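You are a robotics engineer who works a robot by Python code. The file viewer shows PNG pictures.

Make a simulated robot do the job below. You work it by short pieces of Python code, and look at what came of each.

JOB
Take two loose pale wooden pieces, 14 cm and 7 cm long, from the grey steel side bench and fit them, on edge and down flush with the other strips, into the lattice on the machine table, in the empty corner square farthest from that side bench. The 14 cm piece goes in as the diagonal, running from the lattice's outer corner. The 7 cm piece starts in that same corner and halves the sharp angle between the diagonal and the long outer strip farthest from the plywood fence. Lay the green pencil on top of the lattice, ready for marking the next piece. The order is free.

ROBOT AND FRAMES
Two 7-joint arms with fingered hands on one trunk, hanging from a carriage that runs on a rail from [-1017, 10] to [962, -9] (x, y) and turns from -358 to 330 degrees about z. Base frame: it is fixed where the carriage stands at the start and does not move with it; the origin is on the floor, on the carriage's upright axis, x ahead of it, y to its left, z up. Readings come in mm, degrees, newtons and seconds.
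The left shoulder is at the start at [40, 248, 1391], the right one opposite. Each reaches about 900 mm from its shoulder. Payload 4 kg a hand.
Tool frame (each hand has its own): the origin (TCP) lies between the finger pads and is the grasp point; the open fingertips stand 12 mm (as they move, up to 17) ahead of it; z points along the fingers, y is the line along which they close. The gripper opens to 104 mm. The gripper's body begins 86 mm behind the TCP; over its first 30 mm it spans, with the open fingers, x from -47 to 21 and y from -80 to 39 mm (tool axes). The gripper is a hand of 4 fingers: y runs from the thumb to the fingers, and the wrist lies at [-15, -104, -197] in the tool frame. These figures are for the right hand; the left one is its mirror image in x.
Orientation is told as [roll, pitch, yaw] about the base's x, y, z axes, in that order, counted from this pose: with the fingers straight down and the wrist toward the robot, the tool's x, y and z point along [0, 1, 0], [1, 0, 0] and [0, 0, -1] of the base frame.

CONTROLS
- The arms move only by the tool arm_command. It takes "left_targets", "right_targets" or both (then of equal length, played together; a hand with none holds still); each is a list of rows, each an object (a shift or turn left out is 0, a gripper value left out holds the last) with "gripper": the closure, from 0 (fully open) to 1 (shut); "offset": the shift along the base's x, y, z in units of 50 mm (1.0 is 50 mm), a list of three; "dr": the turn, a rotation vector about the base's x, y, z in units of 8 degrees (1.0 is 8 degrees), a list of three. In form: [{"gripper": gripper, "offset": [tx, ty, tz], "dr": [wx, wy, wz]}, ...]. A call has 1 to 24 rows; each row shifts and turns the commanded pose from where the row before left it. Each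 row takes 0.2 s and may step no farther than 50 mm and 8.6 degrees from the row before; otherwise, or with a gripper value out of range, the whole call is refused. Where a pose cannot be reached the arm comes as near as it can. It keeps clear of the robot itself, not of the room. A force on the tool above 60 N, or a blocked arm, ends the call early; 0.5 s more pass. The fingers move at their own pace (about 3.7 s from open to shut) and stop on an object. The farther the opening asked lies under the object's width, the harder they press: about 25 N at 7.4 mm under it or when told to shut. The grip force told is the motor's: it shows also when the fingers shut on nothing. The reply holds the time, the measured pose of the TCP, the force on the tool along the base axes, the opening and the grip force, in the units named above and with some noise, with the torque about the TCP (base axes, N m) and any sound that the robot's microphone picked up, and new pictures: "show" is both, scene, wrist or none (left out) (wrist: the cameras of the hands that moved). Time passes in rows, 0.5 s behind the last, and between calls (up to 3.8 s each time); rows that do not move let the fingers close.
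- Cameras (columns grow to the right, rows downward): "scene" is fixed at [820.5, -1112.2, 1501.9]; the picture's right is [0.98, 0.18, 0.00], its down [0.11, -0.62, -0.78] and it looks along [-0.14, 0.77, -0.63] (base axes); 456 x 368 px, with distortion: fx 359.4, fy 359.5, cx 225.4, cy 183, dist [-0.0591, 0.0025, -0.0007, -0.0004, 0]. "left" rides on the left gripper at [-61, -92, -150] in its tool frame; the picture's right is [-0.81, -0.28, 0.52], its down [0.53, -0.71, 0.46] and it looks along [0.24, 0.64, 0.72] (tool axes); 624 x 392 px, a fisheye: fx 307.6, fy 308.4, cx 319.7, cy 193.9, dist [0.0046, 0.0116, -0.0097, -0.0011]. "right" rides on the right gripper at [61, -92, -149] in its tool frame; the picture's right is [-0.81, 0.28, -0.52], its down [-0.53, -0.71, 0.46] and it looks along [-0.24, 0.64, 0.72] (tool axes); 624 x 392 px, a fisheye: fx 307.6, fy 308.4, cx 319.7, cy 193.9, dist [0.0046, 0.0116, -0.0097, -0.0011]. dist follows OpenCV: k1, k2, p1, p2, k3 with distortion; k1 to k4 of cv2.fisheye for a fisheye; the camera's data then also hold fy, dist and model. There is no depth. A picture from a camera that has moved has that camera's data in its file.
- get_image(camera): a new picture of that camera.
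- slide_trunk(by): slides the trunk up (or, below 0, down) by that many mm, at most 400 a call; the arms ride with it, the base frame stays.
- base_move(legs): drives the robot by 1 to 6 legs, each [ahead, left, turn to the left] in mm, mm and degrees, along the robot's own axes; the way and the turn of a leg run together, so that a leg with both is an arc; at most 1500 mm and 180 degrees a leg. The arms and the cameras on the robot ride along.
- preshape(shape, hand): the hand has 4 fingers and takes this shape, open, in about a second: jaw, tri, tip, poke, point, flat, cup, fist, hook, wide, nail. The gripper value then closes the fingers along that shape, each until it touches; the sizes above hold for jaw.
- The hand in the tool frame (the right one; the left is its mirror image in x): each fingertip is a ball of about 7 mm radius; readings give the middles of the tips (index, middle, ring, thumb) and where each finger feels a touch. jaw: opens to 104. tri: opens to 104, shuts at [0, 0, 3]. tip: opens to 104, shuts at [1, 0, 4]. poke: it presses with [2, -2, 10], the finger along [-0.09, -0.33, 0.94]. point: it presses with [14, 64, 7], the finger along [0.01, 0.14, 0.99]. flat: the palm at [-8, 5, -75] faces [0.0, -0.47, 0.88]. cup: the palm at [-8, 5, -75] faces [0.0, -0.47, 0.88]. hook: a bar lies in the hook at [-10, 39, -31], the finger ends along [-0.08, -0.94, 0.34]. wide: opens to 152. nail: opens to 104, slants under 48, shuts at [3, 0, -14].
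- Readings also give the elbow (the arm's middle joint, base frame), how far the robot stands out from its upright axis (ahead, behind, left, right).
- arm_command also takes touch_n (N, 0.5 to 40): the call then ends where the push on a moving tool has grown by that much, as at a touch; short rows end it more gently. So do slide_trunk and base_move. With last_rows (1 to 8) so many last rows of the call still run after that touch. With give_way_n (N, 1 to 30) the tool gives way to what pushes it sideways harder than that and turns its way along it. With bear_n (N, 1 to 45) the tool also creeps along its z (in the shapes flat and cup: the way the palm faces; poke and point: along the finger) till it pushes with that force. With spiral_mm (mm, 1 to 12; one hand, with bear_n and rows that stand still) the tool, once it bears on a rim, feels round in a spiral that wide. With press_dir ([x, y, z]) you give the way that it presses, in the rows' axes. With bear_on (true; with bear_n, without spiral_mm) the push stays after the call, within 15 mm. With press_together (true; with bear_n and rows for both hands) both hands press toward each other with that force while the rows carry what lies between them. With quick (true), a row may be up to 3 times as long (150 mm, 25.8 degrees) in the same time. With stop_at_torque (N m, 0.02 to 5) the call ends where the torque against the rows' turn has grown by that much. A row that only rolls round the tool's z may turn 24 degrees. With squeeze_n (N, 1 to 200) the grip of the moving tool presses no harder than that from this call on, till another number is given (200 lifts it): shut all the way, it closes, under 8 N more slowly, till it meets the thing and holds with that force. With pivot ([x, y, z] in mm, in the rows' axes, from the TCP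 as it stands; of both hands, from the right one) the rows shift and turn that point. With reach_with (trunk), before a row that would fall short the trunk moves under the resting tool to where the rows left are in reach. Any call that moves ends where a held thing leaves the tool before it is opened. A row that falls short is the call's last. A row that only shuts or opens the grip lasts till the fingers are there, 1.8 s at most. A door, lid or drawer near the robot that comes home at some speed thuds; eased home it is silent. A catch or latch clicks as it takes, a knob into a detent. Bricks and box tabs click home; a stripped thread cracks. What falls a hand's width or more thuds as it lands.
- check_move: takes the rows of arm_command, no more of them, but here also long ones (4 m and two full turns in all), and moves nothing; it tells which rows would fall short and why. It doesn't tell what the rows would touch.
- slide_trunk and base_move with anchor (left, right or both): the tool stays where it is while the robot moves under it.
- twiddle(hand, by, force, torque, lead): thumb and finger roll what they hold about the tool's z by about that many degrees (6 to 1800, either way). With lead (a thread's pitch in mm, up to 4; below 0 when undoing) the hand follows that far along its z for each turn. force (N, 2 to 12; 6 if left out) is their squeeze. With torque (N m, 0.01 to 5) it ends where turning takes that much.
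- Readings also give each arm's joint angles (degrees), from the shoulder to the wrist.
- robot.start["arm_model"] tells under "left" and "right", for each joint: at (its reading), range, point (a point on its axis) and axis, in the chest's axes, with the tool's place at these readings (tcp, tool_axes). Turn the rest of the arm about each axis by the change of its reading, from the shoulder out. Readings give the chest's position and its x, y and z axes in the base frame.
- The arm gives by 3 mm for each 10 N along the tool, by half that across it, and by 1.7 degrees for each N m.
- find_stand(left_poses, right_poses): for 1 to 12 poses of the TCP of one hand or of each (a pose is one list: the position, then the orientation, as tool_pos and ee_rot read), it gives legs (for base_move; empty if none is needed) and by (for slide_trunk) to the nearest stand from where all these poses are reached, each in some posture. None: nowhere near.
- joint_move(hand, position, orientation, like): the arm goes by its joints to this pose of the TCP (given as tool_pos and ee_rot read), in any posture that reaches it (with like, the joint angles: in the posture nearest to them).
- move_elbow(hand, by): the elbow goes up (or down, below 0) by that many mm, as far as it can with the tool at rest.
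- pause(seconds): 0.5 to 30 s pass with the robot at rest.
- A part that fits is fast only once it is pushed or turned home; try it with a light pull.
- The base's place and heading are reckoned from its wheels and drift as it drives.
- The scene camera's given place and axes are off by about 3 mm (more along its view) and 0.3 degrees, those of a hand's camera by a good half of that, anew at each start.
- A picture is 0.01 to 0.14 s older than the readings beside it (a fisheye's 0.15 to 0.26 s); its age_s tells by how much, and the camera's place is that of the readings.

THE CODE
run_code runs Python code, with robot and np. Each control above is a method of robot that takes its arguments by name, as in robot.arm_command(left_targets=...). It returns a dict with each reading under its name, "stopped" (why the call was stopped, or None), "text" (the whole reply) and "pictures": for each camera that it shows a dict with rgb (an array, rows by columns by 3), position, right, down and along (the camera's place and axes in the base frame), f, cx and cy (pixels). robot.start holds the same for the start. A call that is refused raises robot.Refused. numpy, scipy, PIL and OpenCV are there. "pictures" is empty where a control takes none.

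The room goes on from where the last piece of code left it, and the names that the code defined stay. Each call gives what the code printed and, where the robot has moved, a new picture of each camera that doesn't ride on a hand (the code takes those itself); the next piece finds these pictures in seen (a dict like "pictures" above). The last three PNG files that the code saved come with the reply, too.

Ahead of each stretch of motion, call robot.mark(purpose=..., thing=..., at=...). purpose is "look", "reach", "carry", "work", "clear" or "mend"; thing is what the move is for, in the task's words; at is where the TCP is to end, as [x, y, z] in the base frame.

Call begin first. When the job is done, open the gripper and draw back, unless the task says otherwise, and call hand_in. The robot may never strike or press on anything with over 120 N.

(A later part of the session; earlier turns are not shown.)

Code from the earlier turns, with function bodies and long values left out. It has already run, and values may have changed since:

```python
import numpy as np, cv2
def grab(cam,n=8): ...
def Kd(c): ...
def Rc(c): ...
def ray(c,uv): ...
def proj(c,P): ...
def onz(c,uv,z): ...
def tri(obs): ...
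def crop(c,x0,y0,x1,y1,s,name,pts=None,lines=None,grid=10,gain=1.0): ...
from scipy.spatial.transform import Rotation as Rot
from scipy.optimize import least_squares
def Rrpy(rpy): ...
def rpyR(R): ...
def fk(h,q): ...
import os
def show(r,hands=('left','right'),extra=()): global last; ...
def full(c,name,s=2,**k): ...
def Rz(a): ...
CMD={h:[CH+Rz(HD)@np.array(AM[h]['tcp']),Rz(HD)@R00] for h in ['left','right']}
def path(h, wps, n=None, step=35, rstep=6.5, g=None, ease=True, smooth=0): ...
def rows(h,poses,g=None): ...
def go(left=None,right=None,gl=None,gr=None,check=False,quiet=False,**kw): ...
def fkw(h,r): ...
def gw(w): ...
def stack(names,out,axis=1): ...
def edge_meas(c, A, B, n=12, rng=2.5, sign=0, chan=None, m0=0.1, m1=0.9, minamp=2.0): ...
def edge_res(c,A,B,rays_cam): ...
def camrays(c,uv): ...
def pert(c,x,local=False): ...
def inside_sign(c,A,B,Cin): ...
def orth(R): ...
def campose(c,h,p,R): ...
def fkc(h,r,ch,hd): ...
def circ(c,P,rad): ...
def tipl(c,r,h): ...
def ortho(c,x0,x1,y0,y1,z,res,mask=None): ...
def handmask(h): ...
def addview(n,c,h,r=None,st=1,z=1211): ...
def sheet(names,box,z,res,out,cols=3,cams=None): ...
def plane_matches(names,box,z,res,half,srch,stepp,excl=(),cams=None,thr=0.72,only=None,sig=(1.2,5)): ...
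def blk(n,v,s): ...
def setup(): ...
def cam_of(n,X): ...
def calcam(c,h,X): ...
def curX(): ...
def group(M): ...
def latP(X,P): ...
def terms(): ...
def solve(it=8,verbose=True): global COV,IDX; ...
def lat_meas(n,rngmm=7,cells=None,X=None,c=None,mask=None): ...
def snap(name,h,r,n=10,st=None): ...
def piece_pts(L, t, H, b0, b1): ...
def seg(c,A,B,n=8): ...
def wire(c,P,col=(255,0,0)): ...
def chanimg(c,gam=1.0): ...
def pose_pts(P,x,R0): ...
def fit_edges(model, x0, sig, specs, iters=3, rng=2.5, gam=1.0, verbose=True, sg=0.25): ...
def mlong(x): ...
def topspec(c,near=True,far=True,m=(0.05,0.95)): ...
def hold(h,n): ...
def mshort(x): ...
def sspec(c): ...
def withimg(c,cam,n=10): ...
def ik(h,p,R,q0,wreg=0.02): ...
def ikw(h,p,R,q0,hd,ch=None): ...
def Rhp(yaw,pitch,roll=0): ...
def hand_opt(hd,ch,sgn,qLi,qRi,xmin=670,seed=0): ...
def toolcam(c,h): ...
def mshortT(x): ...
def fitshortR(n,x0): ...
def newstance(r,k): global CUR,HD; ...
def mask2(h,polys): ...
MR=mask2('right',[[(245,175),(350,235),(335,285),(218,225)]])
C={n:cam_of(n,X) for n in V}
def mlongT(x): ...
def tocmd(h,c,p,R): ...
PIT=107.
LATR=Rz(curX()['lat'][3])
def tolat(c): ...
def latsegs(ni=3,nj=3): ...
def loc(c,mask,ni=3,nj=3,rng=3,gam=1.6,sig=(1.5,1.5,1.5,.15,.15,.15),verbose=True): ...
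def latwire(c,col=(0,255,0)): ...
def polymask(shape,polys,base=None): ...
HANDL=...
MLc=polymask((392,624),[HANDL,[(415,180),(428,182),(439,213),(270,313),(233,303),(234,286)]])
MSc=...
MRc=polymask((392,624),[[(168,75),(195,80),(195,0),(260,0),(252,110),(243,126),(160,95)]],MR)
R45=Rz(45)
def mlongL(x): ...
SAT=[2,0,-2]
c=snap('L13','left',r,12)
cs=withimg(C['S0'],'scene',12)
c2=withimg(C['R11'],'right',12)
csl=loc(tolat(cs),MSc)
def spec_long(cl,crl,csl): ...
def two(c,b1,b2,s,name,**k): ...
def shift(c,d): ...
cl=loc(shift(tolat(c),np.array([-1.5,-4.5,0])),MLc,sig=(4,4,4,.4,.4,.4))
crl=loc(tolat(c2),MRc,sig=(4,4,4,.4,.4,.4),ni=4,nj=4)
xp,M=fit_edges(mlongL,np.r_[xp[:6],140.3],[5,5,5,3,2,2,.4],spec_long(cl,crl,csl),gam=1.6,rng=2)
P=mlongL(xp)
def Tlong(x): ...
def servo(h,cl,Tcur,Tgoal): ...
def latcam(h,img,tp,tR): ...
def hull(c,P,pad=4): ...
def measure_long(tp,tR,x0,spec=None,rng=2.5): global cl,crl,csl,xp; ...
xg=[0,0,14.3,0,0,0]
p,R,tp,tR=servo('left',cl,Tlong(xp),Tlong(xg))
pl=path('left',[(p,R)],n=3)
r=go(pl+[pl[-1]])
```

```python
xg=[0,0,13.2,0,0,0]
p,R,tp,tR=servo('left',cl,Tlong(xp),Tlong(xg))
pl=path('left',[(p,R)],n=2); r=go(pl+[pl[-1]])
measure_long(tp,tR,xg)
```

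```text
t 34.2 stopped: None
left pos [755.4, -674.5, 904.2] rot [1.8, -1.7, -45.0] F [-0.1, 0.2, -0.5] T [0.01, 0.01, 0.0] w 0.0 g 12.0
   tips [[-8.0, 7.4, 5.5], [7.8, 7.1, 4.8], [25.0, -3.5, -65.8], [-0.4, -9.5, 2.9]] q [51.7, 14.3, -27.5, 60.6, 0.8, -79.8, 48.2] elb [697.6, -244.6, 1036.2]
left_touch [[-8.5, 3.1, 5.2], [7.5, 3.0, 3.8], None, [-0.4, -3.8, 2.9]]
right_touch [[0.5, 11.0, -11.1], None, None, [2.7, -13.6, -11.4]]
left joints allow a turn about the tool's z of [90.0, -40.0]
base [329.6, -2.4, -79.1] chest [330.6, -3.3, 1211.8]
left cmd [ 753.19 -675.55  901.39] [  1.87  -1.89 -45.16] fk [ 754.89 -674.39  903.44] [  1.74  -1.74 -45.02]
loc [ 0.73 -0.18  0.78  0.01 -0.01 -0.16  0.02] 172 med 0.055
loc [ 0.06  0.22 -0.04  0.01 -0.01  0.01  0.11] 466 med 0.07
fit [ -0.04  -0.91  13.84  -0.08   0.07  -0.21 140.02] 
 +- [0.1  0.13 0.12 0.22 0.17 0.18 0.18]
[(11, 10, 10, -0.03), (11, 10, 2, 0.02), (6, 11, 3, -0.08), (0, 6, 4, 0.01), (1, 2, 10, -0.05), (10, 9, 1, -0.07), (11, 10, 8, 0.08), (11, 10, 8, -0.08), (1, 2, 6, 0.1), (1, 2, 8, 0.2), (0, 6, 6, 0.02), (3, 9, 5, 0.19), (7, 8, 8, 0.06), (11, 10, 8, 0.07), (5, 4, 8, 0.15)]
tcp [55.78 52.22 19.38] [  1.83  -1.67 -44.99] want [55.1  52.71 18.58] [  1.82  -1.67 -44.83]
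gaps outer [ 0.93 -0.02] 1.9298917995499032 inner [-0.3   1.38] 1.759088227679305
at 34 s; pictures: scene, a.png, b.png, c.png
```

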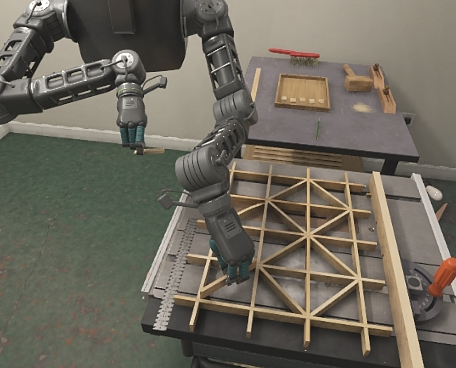

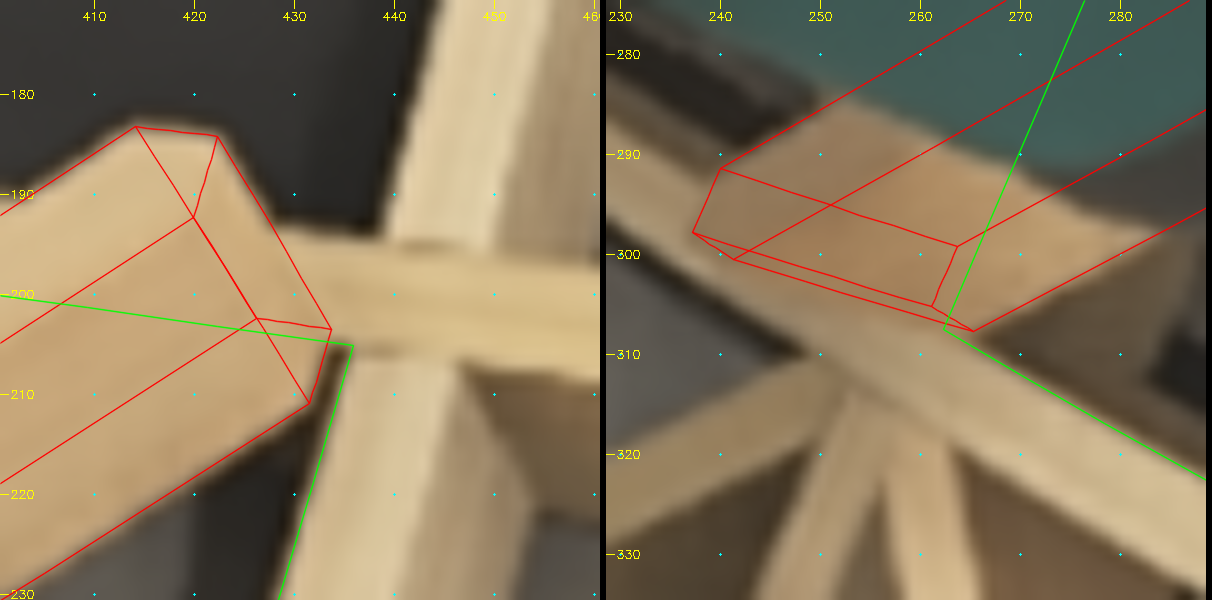

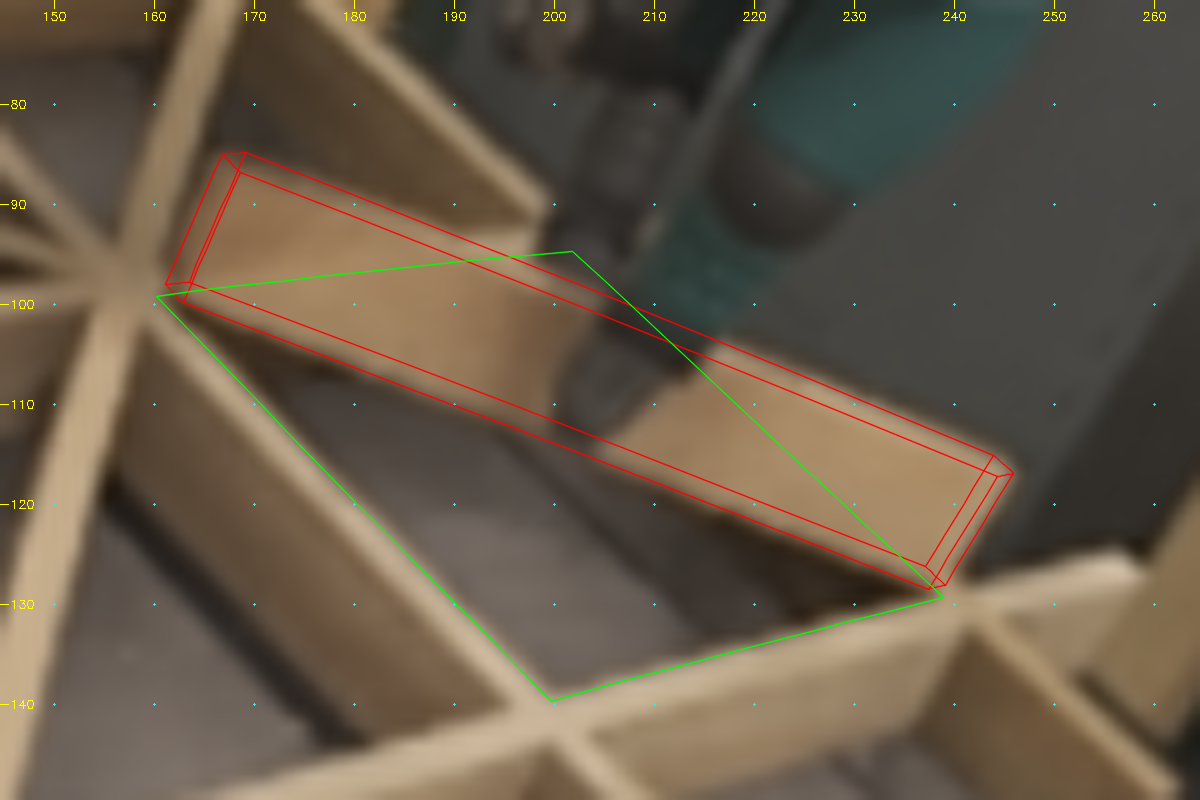

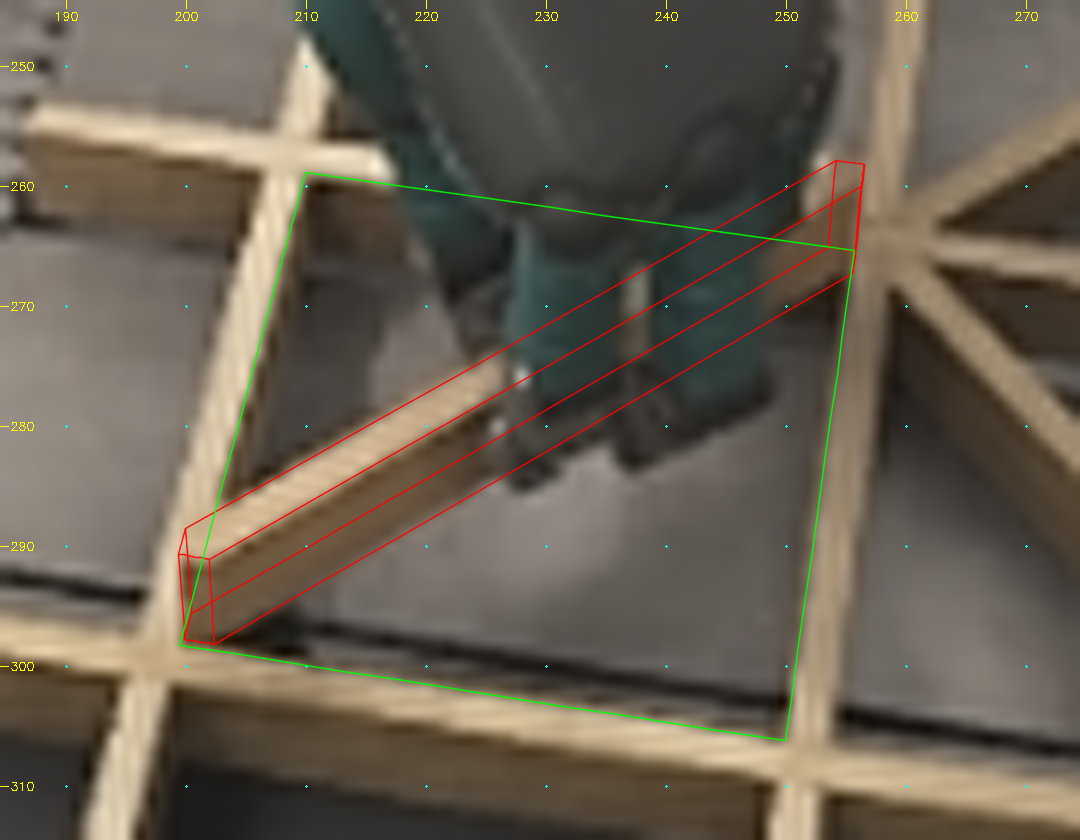

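```python
xg=[0,-0.15,13.2,0,0,-0.04]
p,R,tp,tR=servo('left',cl,Tlong(xp),Tlong(xg))
pl=[[p,R],[p-[0,0,0.6],R],[p-[0,0,1.8],R],[p-[0,0,3.3],R],[p-[0,0,4.8],R]]
r=go(pl,touch_n=2.5)
xg[2]-=4; measure_long(tp-[0,0,4],tR,xg,rng=3)
```

```text
t 35.6 stopped: None
left pos [754.6, -674.1, 896.7] rot [1.8, -1.7, -45.0] F [-0.1, 0.8, 0.5] T [0.0, -0.08, 0.02] w 0.0 g 12.2
   tips [[-8.0, 7.4, 5.5], [7.8, 7.6, 3.4], [25.0, -3.5, -65.8], [-0.4, -9.5, 2.9]] q [51.4, 14.0, -27.6, 60.0, 0.5, -79.1, 48.4] elb [695.1, -241.7, 1034.8]
left_touch [[-8.3, 3.1, 4.1], [8.3, 2.7, 4.0], None, [-1.0, -4.3, 2.5]]
right_touch [[1.1, 10.6, -10.4], None, None, [1.8, -12.5, -11.4]]
left joints allow a turn about the tool's z of [90.0, -40.0]
base [329.6, -2.4, -79.1] chest [330.6, -3.2, 1211.9]
left cmd [ 752.68 -674.99  895.95] [  1.94  -1.8  -44.99] fk [ 753.28 -674.76  896.82] [  1.83  -1.7  -45.13]
loc [-0.48 -0.29 -2.3  -0.08 -0.07 -0.19  0.  ] 175 med 0.061
loc [ 0.05 -0.08 -0.05 -0.02  0.01 -0.02  0.1 ] 438 med 0.073
fit [ -0.7   -0.51   7.31   0.73  -3.36   0.04 140.2 ] 
 +- [0.11 0.14 0.14 0.23 0.2  0.22 0.13]
[(11, 10, 10, -0.09), (11, 10, 3, -0.03), (6, 11, 3, 0.0), (0, 6, 1, 0.05), (1, 2, 10, -0.08), (10, 9, 2, -0.3), (11, 10, 8, 0.52), (11, 10, 6, -0.21), (1, 2, 6, 0.44), (1, 2, 7, 0.3), (0, 6, 3, -0.05), (3, 9, 4, 0.03), (7, 8, 8, 0.17), (11, 10, 8, 0.14), (5, 4, 8, 0.24)]
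tcp [54.91 51.91 12.61] [  1.9   -1.69 -45.01] want [55.28 52.78 14.73] [  1.9   -1.58 -44.82]
gaps outer [0.79 0.25] -8.776266125786321 inner [0.27 0.75] -0.5560233310598202
at 36 s; pictures: scene, a.png, b.png, c.png
```

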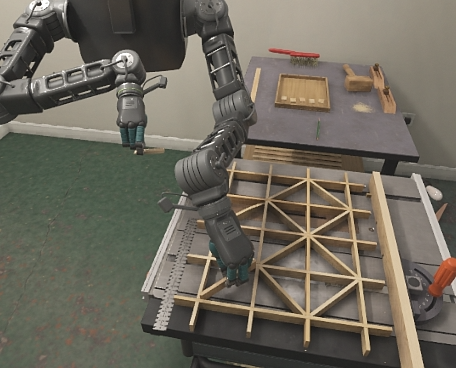

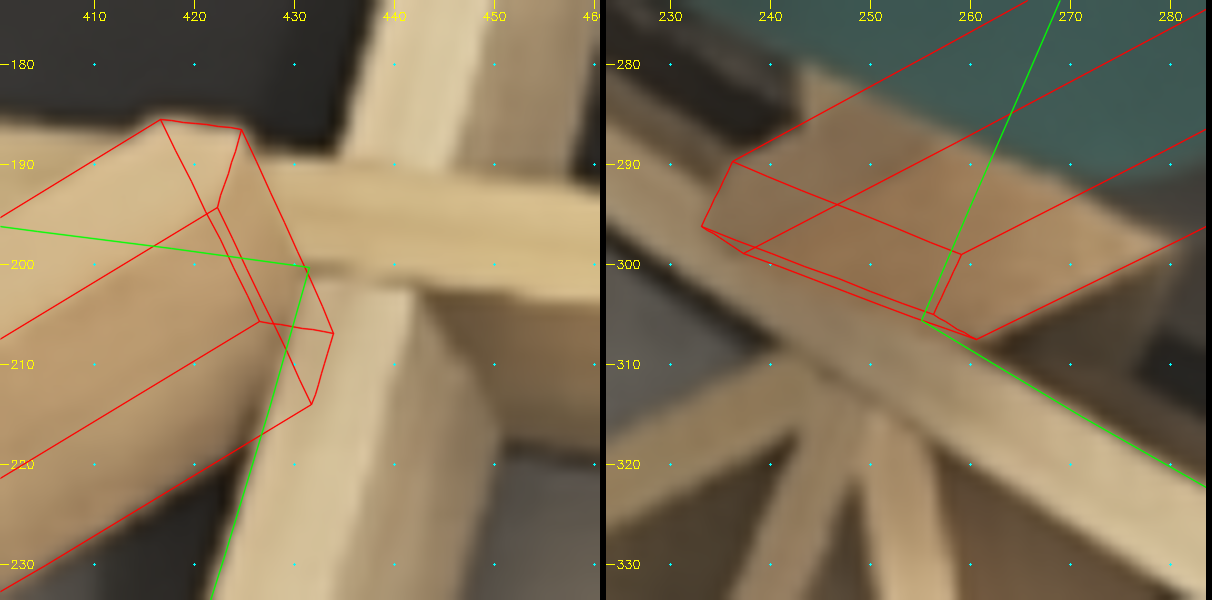

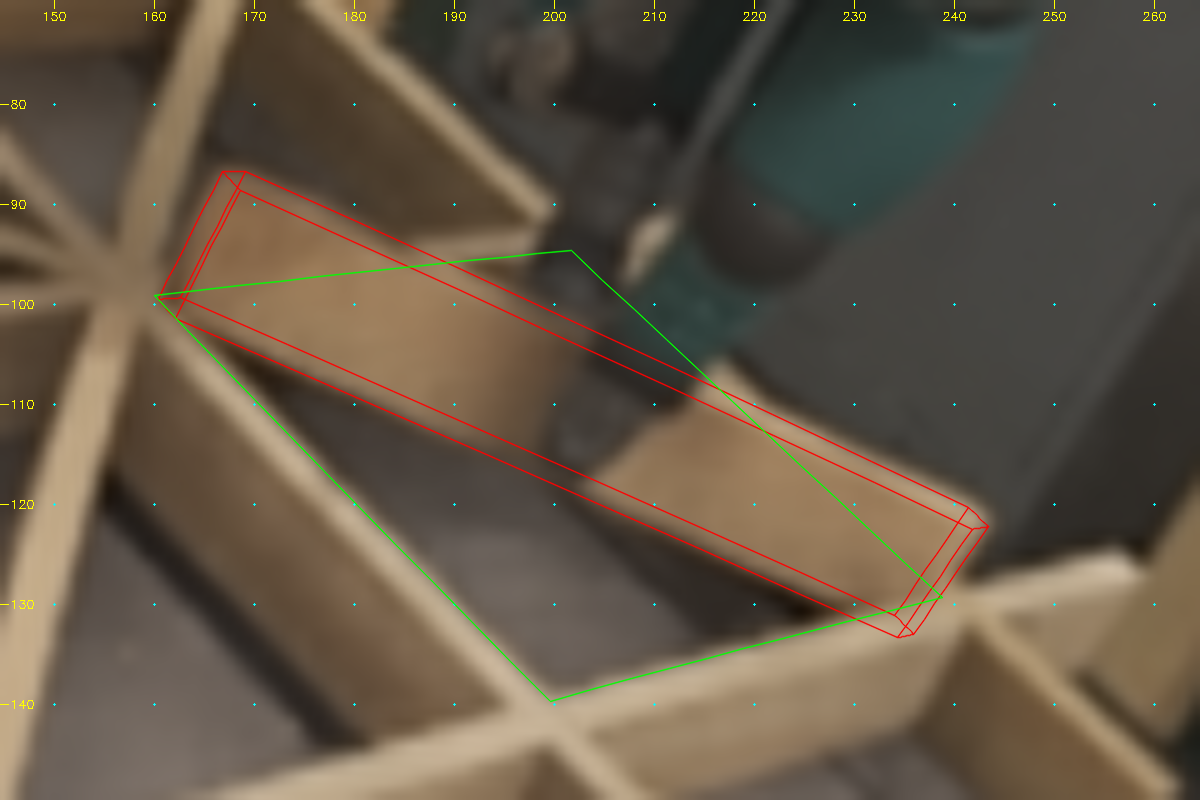

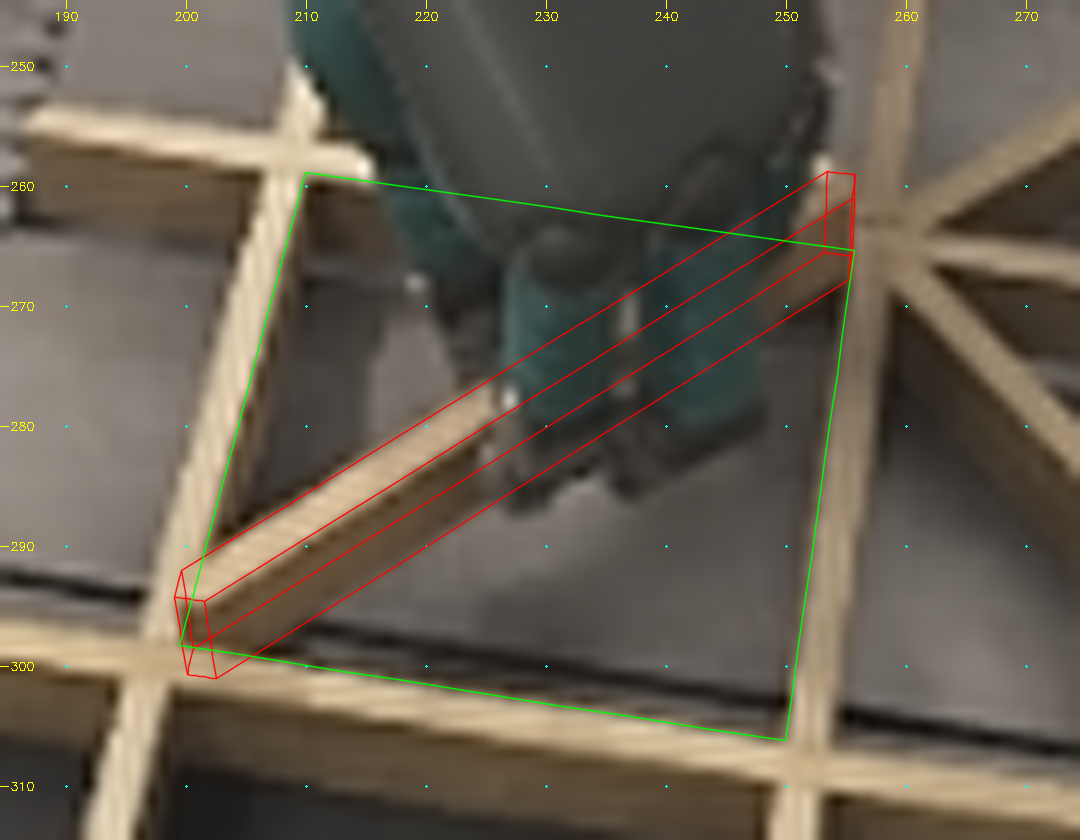

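```python
robot.mark(purpose='work',thing='14 cm wooden piece',at=[754,-674,878])
p=CMD['left'][0]+[-0.6,0.55,0]; R=CMD['left'][1]
pl=path('left',[(p,R)],n=2); r=go(pl+[pl[-1]]*2)
def spec_long2(cl,crl,csl): return [(cl,11,10,7,.2,.42,10),(cl,11,10,7,.0,.03,2),(cl,6,11,7,.3,.7,3),(cl,1,2,7,.1,.42,10),(cl,7,8,10,.02,.35,10),(cl,1,2,7,.86,.95,4),(cl,11,10,7,.94,.98,2),
    (crl,11,10,1,.02,.15,4),(crl,11,10,1,.7,.98,8),(crl,1,2,7,.15,.35,6),(crl,1,2,7,.57,.8,8),(crl,0,6,1,.6,.9,3),(crl,3,9,1,.5,.9,3),
    (csl,7,8,10,.1,.42,8),(csl,11,10,7,.1,.4,8),(csl,5,4,11,.1,.4,8,SAT)]
measure_long(cl['tp']+[-0.6,0.55,0],cl['tR'],list(xp[:6]),spec_long2,rng=3)
```

```text
t 36.5 stopped: None
left pos [754.9, -673.2, 897.5] rot [1.6, -1.9, -45.0] F [0.1, -0.3, 0.6] T [-0.03, -0.04, -0.02] w 0.0 g 12.2
   tips [[-7.6, 8.1, 5.2], [7.7, 8.6, 4.2], [25.0, -3.5, -65.8], [-0.4, -9.5, 2.9]] q [51.1, 14.2, -27.5, 60.7, 0.6, -79.4, 48.5] elb [700.1, -242.8, 1035.6]
left_mean force [0.04, -0.11, -0.01]
left_touch [[-8.1, 2.6, 4.9], [9.3, 3.7, 4.0], None, [0.2, -3.4, 2.7]]
right_mean force [-0.03, 0.52, 0.12]
right_touch [[0.6, 10.8, -11.1], None, None, [1.7, -12.5, -12.1]]
left joints allow a turn about the tool's z of [90.0, -40.0]
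base [329.6, -2.4, -79.1] chest [330.7, -3.3, 1211.9]
left cmd [ 752.08 -674.44  895.95] [  1.94  -1.8  -44.99] fk [ 753.06 -673.35  897.57] [  1.67  -1.69 -45.05]
loc [ 0.13  1.17  0.79 -0.11 -0.09 -0.04  0.01] 172 med 0.071
loc [ 0.03  0.29 -0.24 -0.02 -0.02 -0.03  0.1 ] 434 med 0.072
fit [ -0.07   0.69   8.43  -0.01  -3.11   0.28 140.19] 
 +- [0.13 0.09 0.12 0.18 0.17 0.13 0.14]
[(11, 10, 10, -0.01), (11, 10, 2, -0.08), (6, 11, 3, -0.06), (1, 2, 10, -0.03), (7, 8, 10, -0.05), (1, 2, 3, -0.15), (11, 10, 2, 0.08), (11, 10, 4, 0.36), (11, 10, 7, -0.04), (1, 2, 6, 0.28), (1, 2, 8, 0.23), (0, 6, 3, 0.08), (3, 9, 3, 0.13), (7, 8, 8, 0.11), (11, 10, 8, 0.09), (5, 4, 8, 0.13)]
tcp [54.65 53.28 13.62] [  1.89  -1.82 -45.05] want [54.31 52.46 12.61] [  1.9   -1.69 -45.01]
gaps outer [0.68 1.16] -7.352345685677491 inner [ 0.83 -0.63] 0.25676847308850803
at 37 s; pictures: scene, a.png, b.png, c.png
```

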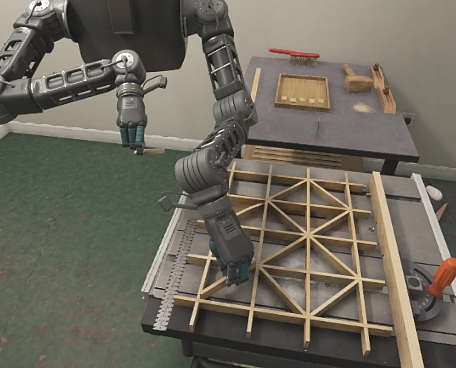

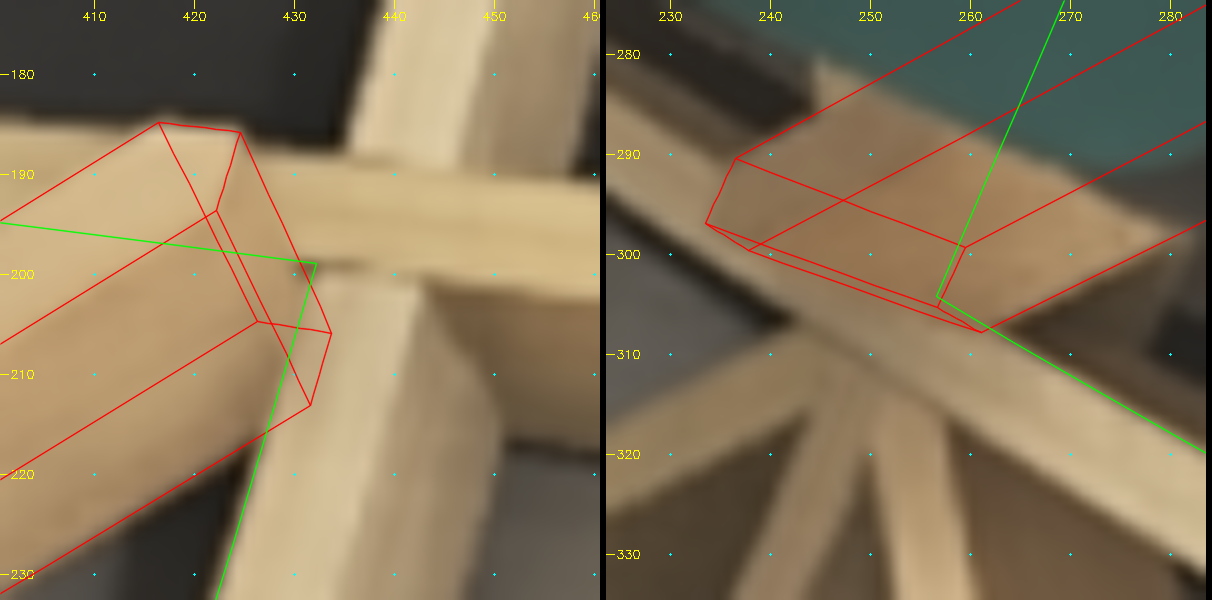

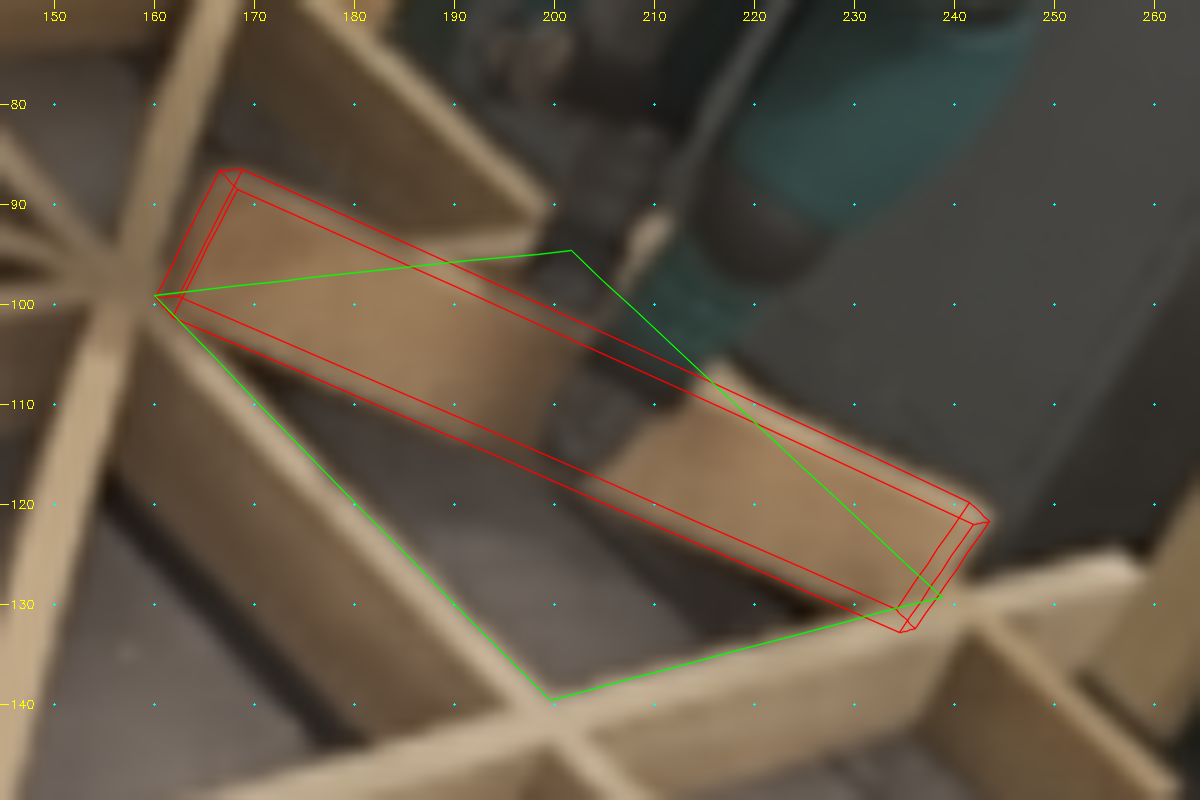

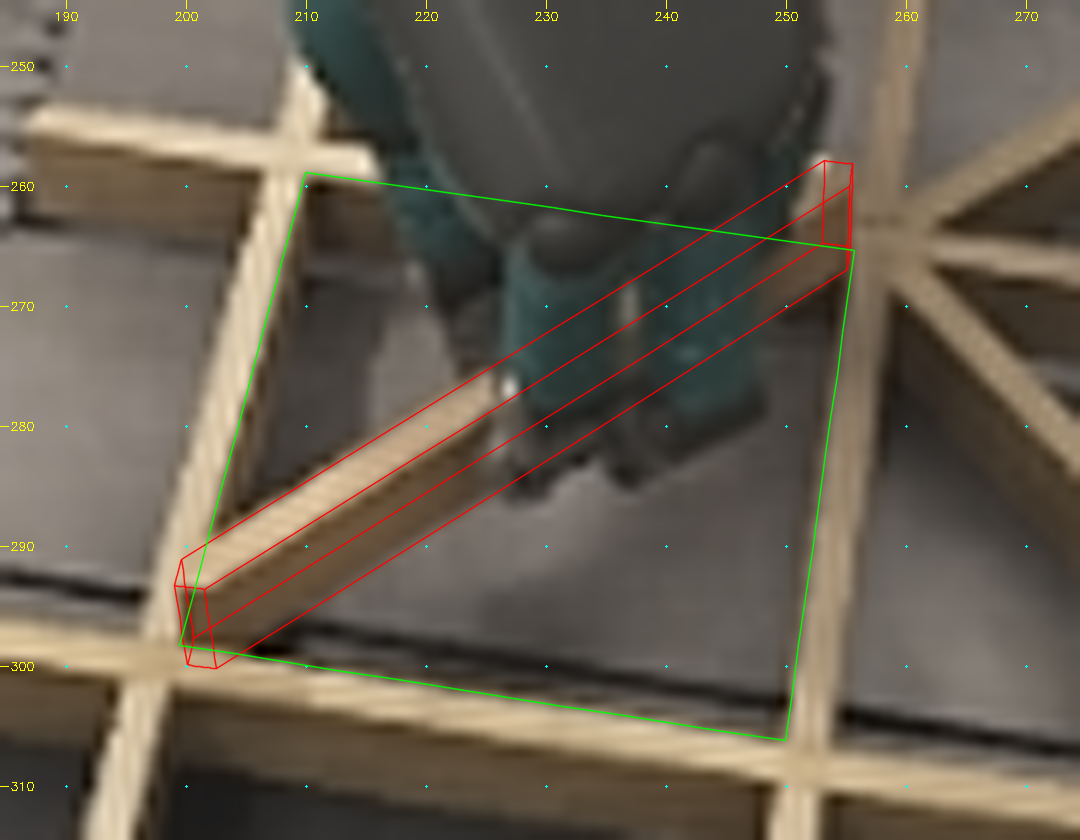

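```python
def goal_from_ends(pitch,zouter,gin=(0.55,0.55),gout=(0.45,0.45)):
    def f(x):
        P=mlongL(np.r_[x[:3],0,pitch,x[3],140.2]); return np.r_[P[0][:2]-3.5-gout,3*(103.5-P[3][:2]-gin),P[0][2]-zouter]
    x=least_squares(f,np.zeros(4)).x; return list(np.r_[x[:3],0,pitch,x[3]])
pl=[]
for pt in (-3.1,-2.9,-2.5,-1.9):
    xg=goal_from_ends(pt,-7.4); p,R,tp,tR=servo('left',cl,Tlong(xp),Tlong(xg)); pl.append([p,R])
r=go(pl+[pl[-1]])
measure_long(tp,tR,xg,spec_long2,rng=3)
```

```text
t 38.0 stopped: None
left pos [753.1, -673.5, 895.3] rot [0.7, -1.9, -45.0] F [0.3, 0.1, 0.1] T [0.06, -0.06, -0.04] w 0.0 g 12.0
   tips [[-7.6, 8.1, 5.2], [7.7, 7.5, 3.6], [25.0, -3.5, -65.8], [-0.8, -9.7, 3.8]] q [50.5, 14.4, -27.2, 61.2, 0.8, -78.6, 48.8] elb [694.3, -241.0, 1031.9]
left_touch [[-8.1, 3.1, 3.7], [7.8, 2.6, 3.6], None, [-0.5, -4.9, 2.5]]
right_touch [[1.8, 10.8, -10.4], None, None, [1.7, -12.6, -12.4]]
left joints allow a turn about the tool's z of [90.0, -40.0]
base [329.6, -2.4, -79.1] chest [330.7, -3.3, 1211.9]
left cmd [ 752.33 -675.17  894.41] [  0.73  -1.79 -45.24] fk [ 752.9  -673.89  895.27] [  0.81  -1.9  -45.14]
loc [-1.25 -0.37 -1.34  0.02 -0.35  0.26  0.02] 173 med 0.073
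loc [-0.06 -0.04 -0.   -0.   -0.01  0.    0.1 ] 433 med 0.075
fit [ -0.53   0.37   6.16   0.07  -4.71   0.39 140.23] 
 +- [0.14 0.09 0.13 0.19 0.19 0.14 0.14]
[(11, 10, 10, 0.05), (11, 10, 2, -0.09), (6, 11, 3, -0.03), (1, 2, 10, -0.03), (7, 8, 10, -0.1), (1, 2, 4, -0.22), (11, 10, 1, 0.09), (11, 10, 4, 0.29), (11, 10, 7, -0.15), (1, 2, 6, 0.33), (1, 2, 8, 0.31), (0, 6, 3, 0.14), (3, 9, 3, -0.04), (7, 8, 8, 0.13), (11, 10, 8, 0.11), (5, 4, 8, 0.11)]
tcp [54.64 52.75 11.42] [  0.93  -2.04 -45.05] want [54.9  52.55 12.08] [  0.67  -1.81 -45.29]
gaps outer [0.97 0.84] -11.55769522286125 inner [ 0.88 -0.34] -0.03713962611993615
at 38 s; pictures: scene, a.png, b.png, c.png
```

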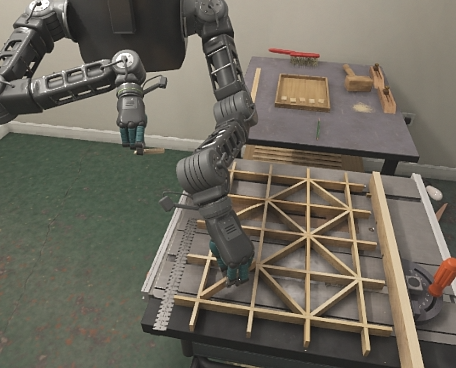

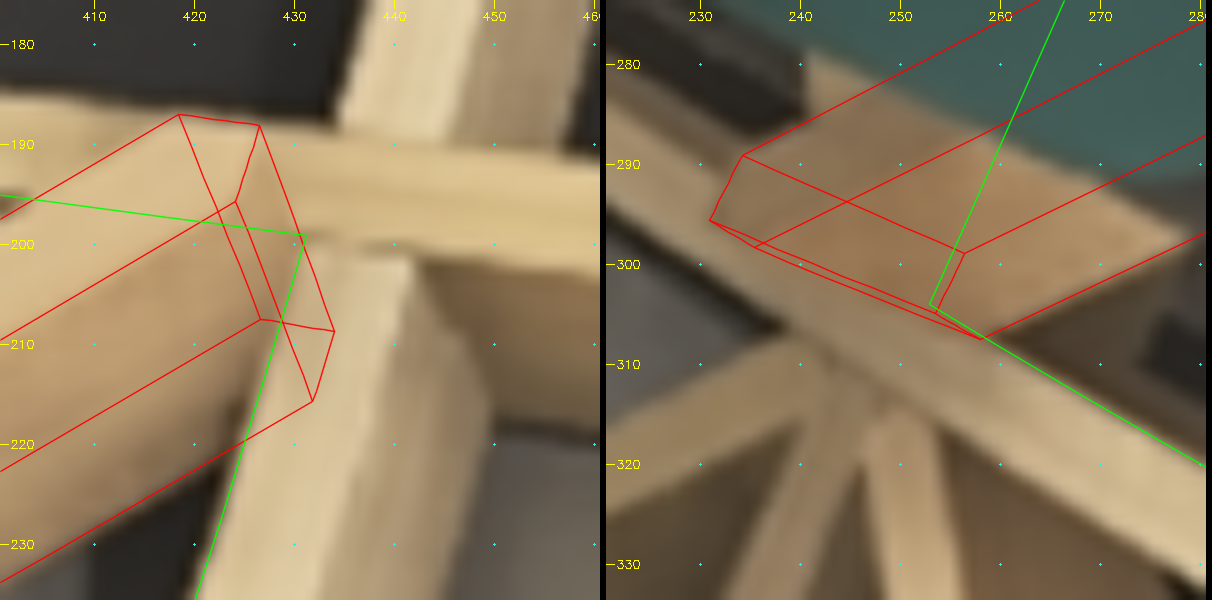

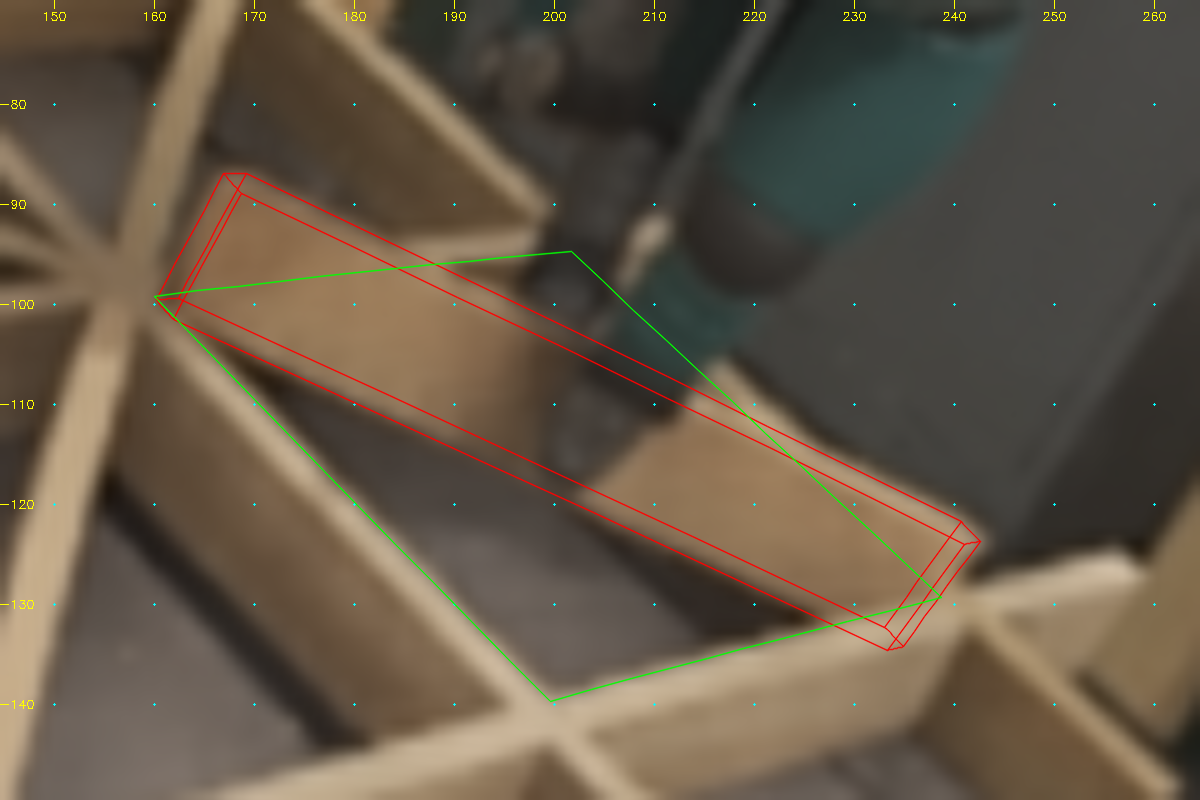

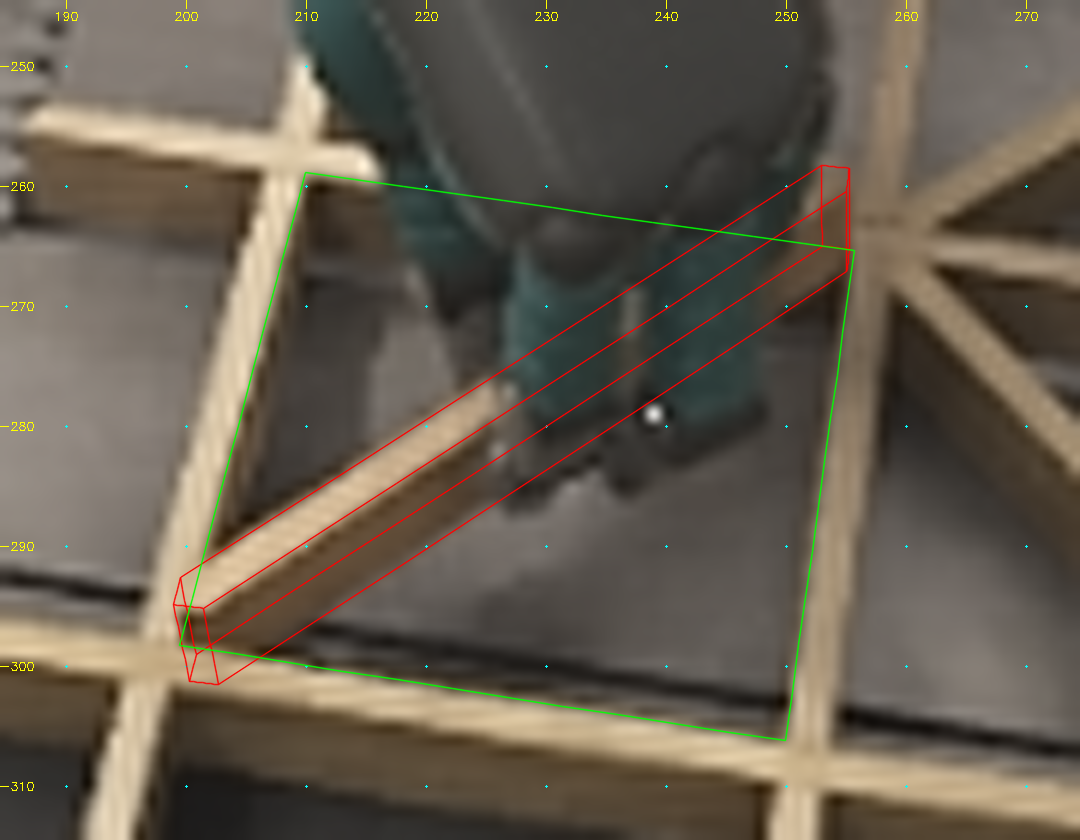

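```python
def rot_about(T,axis,deg,pt):
    dR=Rot.from_rotvec(np.radians(deg)*np.array(axis,float)).as_matrix(); return (pt+dR@(T[0]-pt),dR@T[1])
P=mlongL(xp); T0=Tlong(xp); ey=R45[:,1]; pl=[]
for a in np.linspace(0.2,1,5):
    T=rot_about(T0,ey,2.0*a,P[3]); T=rot_about(T,ey,1.2*a,T[0]); T=rot_about(T,[0,0,1],-0.6*a,P[0]); T=(T[0]-R45[:,0]*0.4*min(1,2*a),T[1])
    p,R,tp,tR=servo('left',cl,T0,T); pl.append([p,R])
r=go(pl+[pl[-1]]*2)
def xfromT(T): return list(np.r_[R45.T@(T[0]-[PIT/2,PIT/2,0]),np.degrees(Rot.from_matrix(R45.T@T[1]).as_rotvec())])
measure_long(tp,tR,xfromT(T),spec_long2,rng=3)
```

```text
t 39.5 stopped: None
left pos [755.5, -675.3, 897.7] rot [-2.3, -1.7, -45.4] F [-0.1, 0.2, 0.1] T [0.04, -0.04, 0.0] w 0.0 g 12.2
   tips [[-7.6, 8.1, 5.2], [7.7, 7.5, 3.6], [25.0, -3.5, -65.8], [-0.8, -9.7, 3.8]] q [49.4, 15.1, -25.5, 63.0, 2.6, -77.2, 48.6] elb [703.5, -234.0, 1026.9]
left_mean force [-0.4, 0.56, 0.49]
left_touch [[-8.2, 2.9, 4.1], [7.5, 2.4, 4.3], None, [-1.9, -4.6, 2.8]]
right_mean force [0.08, 0.05, -0.23]
right_touch [[1.2, 11.1, -11.3], None, None, [2.0, -13.0, -12.1]]
left joints allow a turn about the tool's z of [90.0, -50.0]
base [329.6, -2.4, -79.1] chest [330.6, -3.2, 1211.8]
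left cmd [ 752.95 -675.59  896.83] [ -2.47  -1.8  -45.74] fk [ 752.99 -675.64  898.51] [ -2.36  -1.7  -45.57]
loc [ 0.6  -0.42  0.34  0.18  0.26 -0.02  0.05] 163 med 0.097
loc [ 0.25  0.98 -0.82 -0.03 -0.06 -0.05  0.11] 469 med 0.081
fit [ -0.73  -0.1    8.22   1.58  -2.92   0.68 140.17] 
 +- [0.14 0.08 0.12 0.19 0.17 0.13 0.14]
[(11, 10, 10, 0.07), (11, 10, 2, -0.06), (6, 11, 3, -0.13), (1, 2, 10, -0.06), (7, 8, 10, -0.06), (1, 2, 4, -0.06), (11, 10, 2, -0.12), (11, 10, 4, 0.33), (11, 10, 7, -0.05), (1, 2, 6, 0.24), (1, 2, 8, 0.25), (0, 6, 3, 0.25), (3, 9, 3, 0.04), (7, 8, 8, 0.1), (11, 10, 8, 0.1), (5, 4, 8, 0.22)]
tcp [55.17 52.35 13.59] [ -2.33  -1.73 -45.55] want [55.25 52.33 13.84] [ -2.27  -2.04 -45.53]
gaps outer [0.81 0.04] -7.343171244610986 inner [ 1.31 -0.12] -0.18455120647037226
at 40 s; pictures: scene, a.png, b.png, c.png
```

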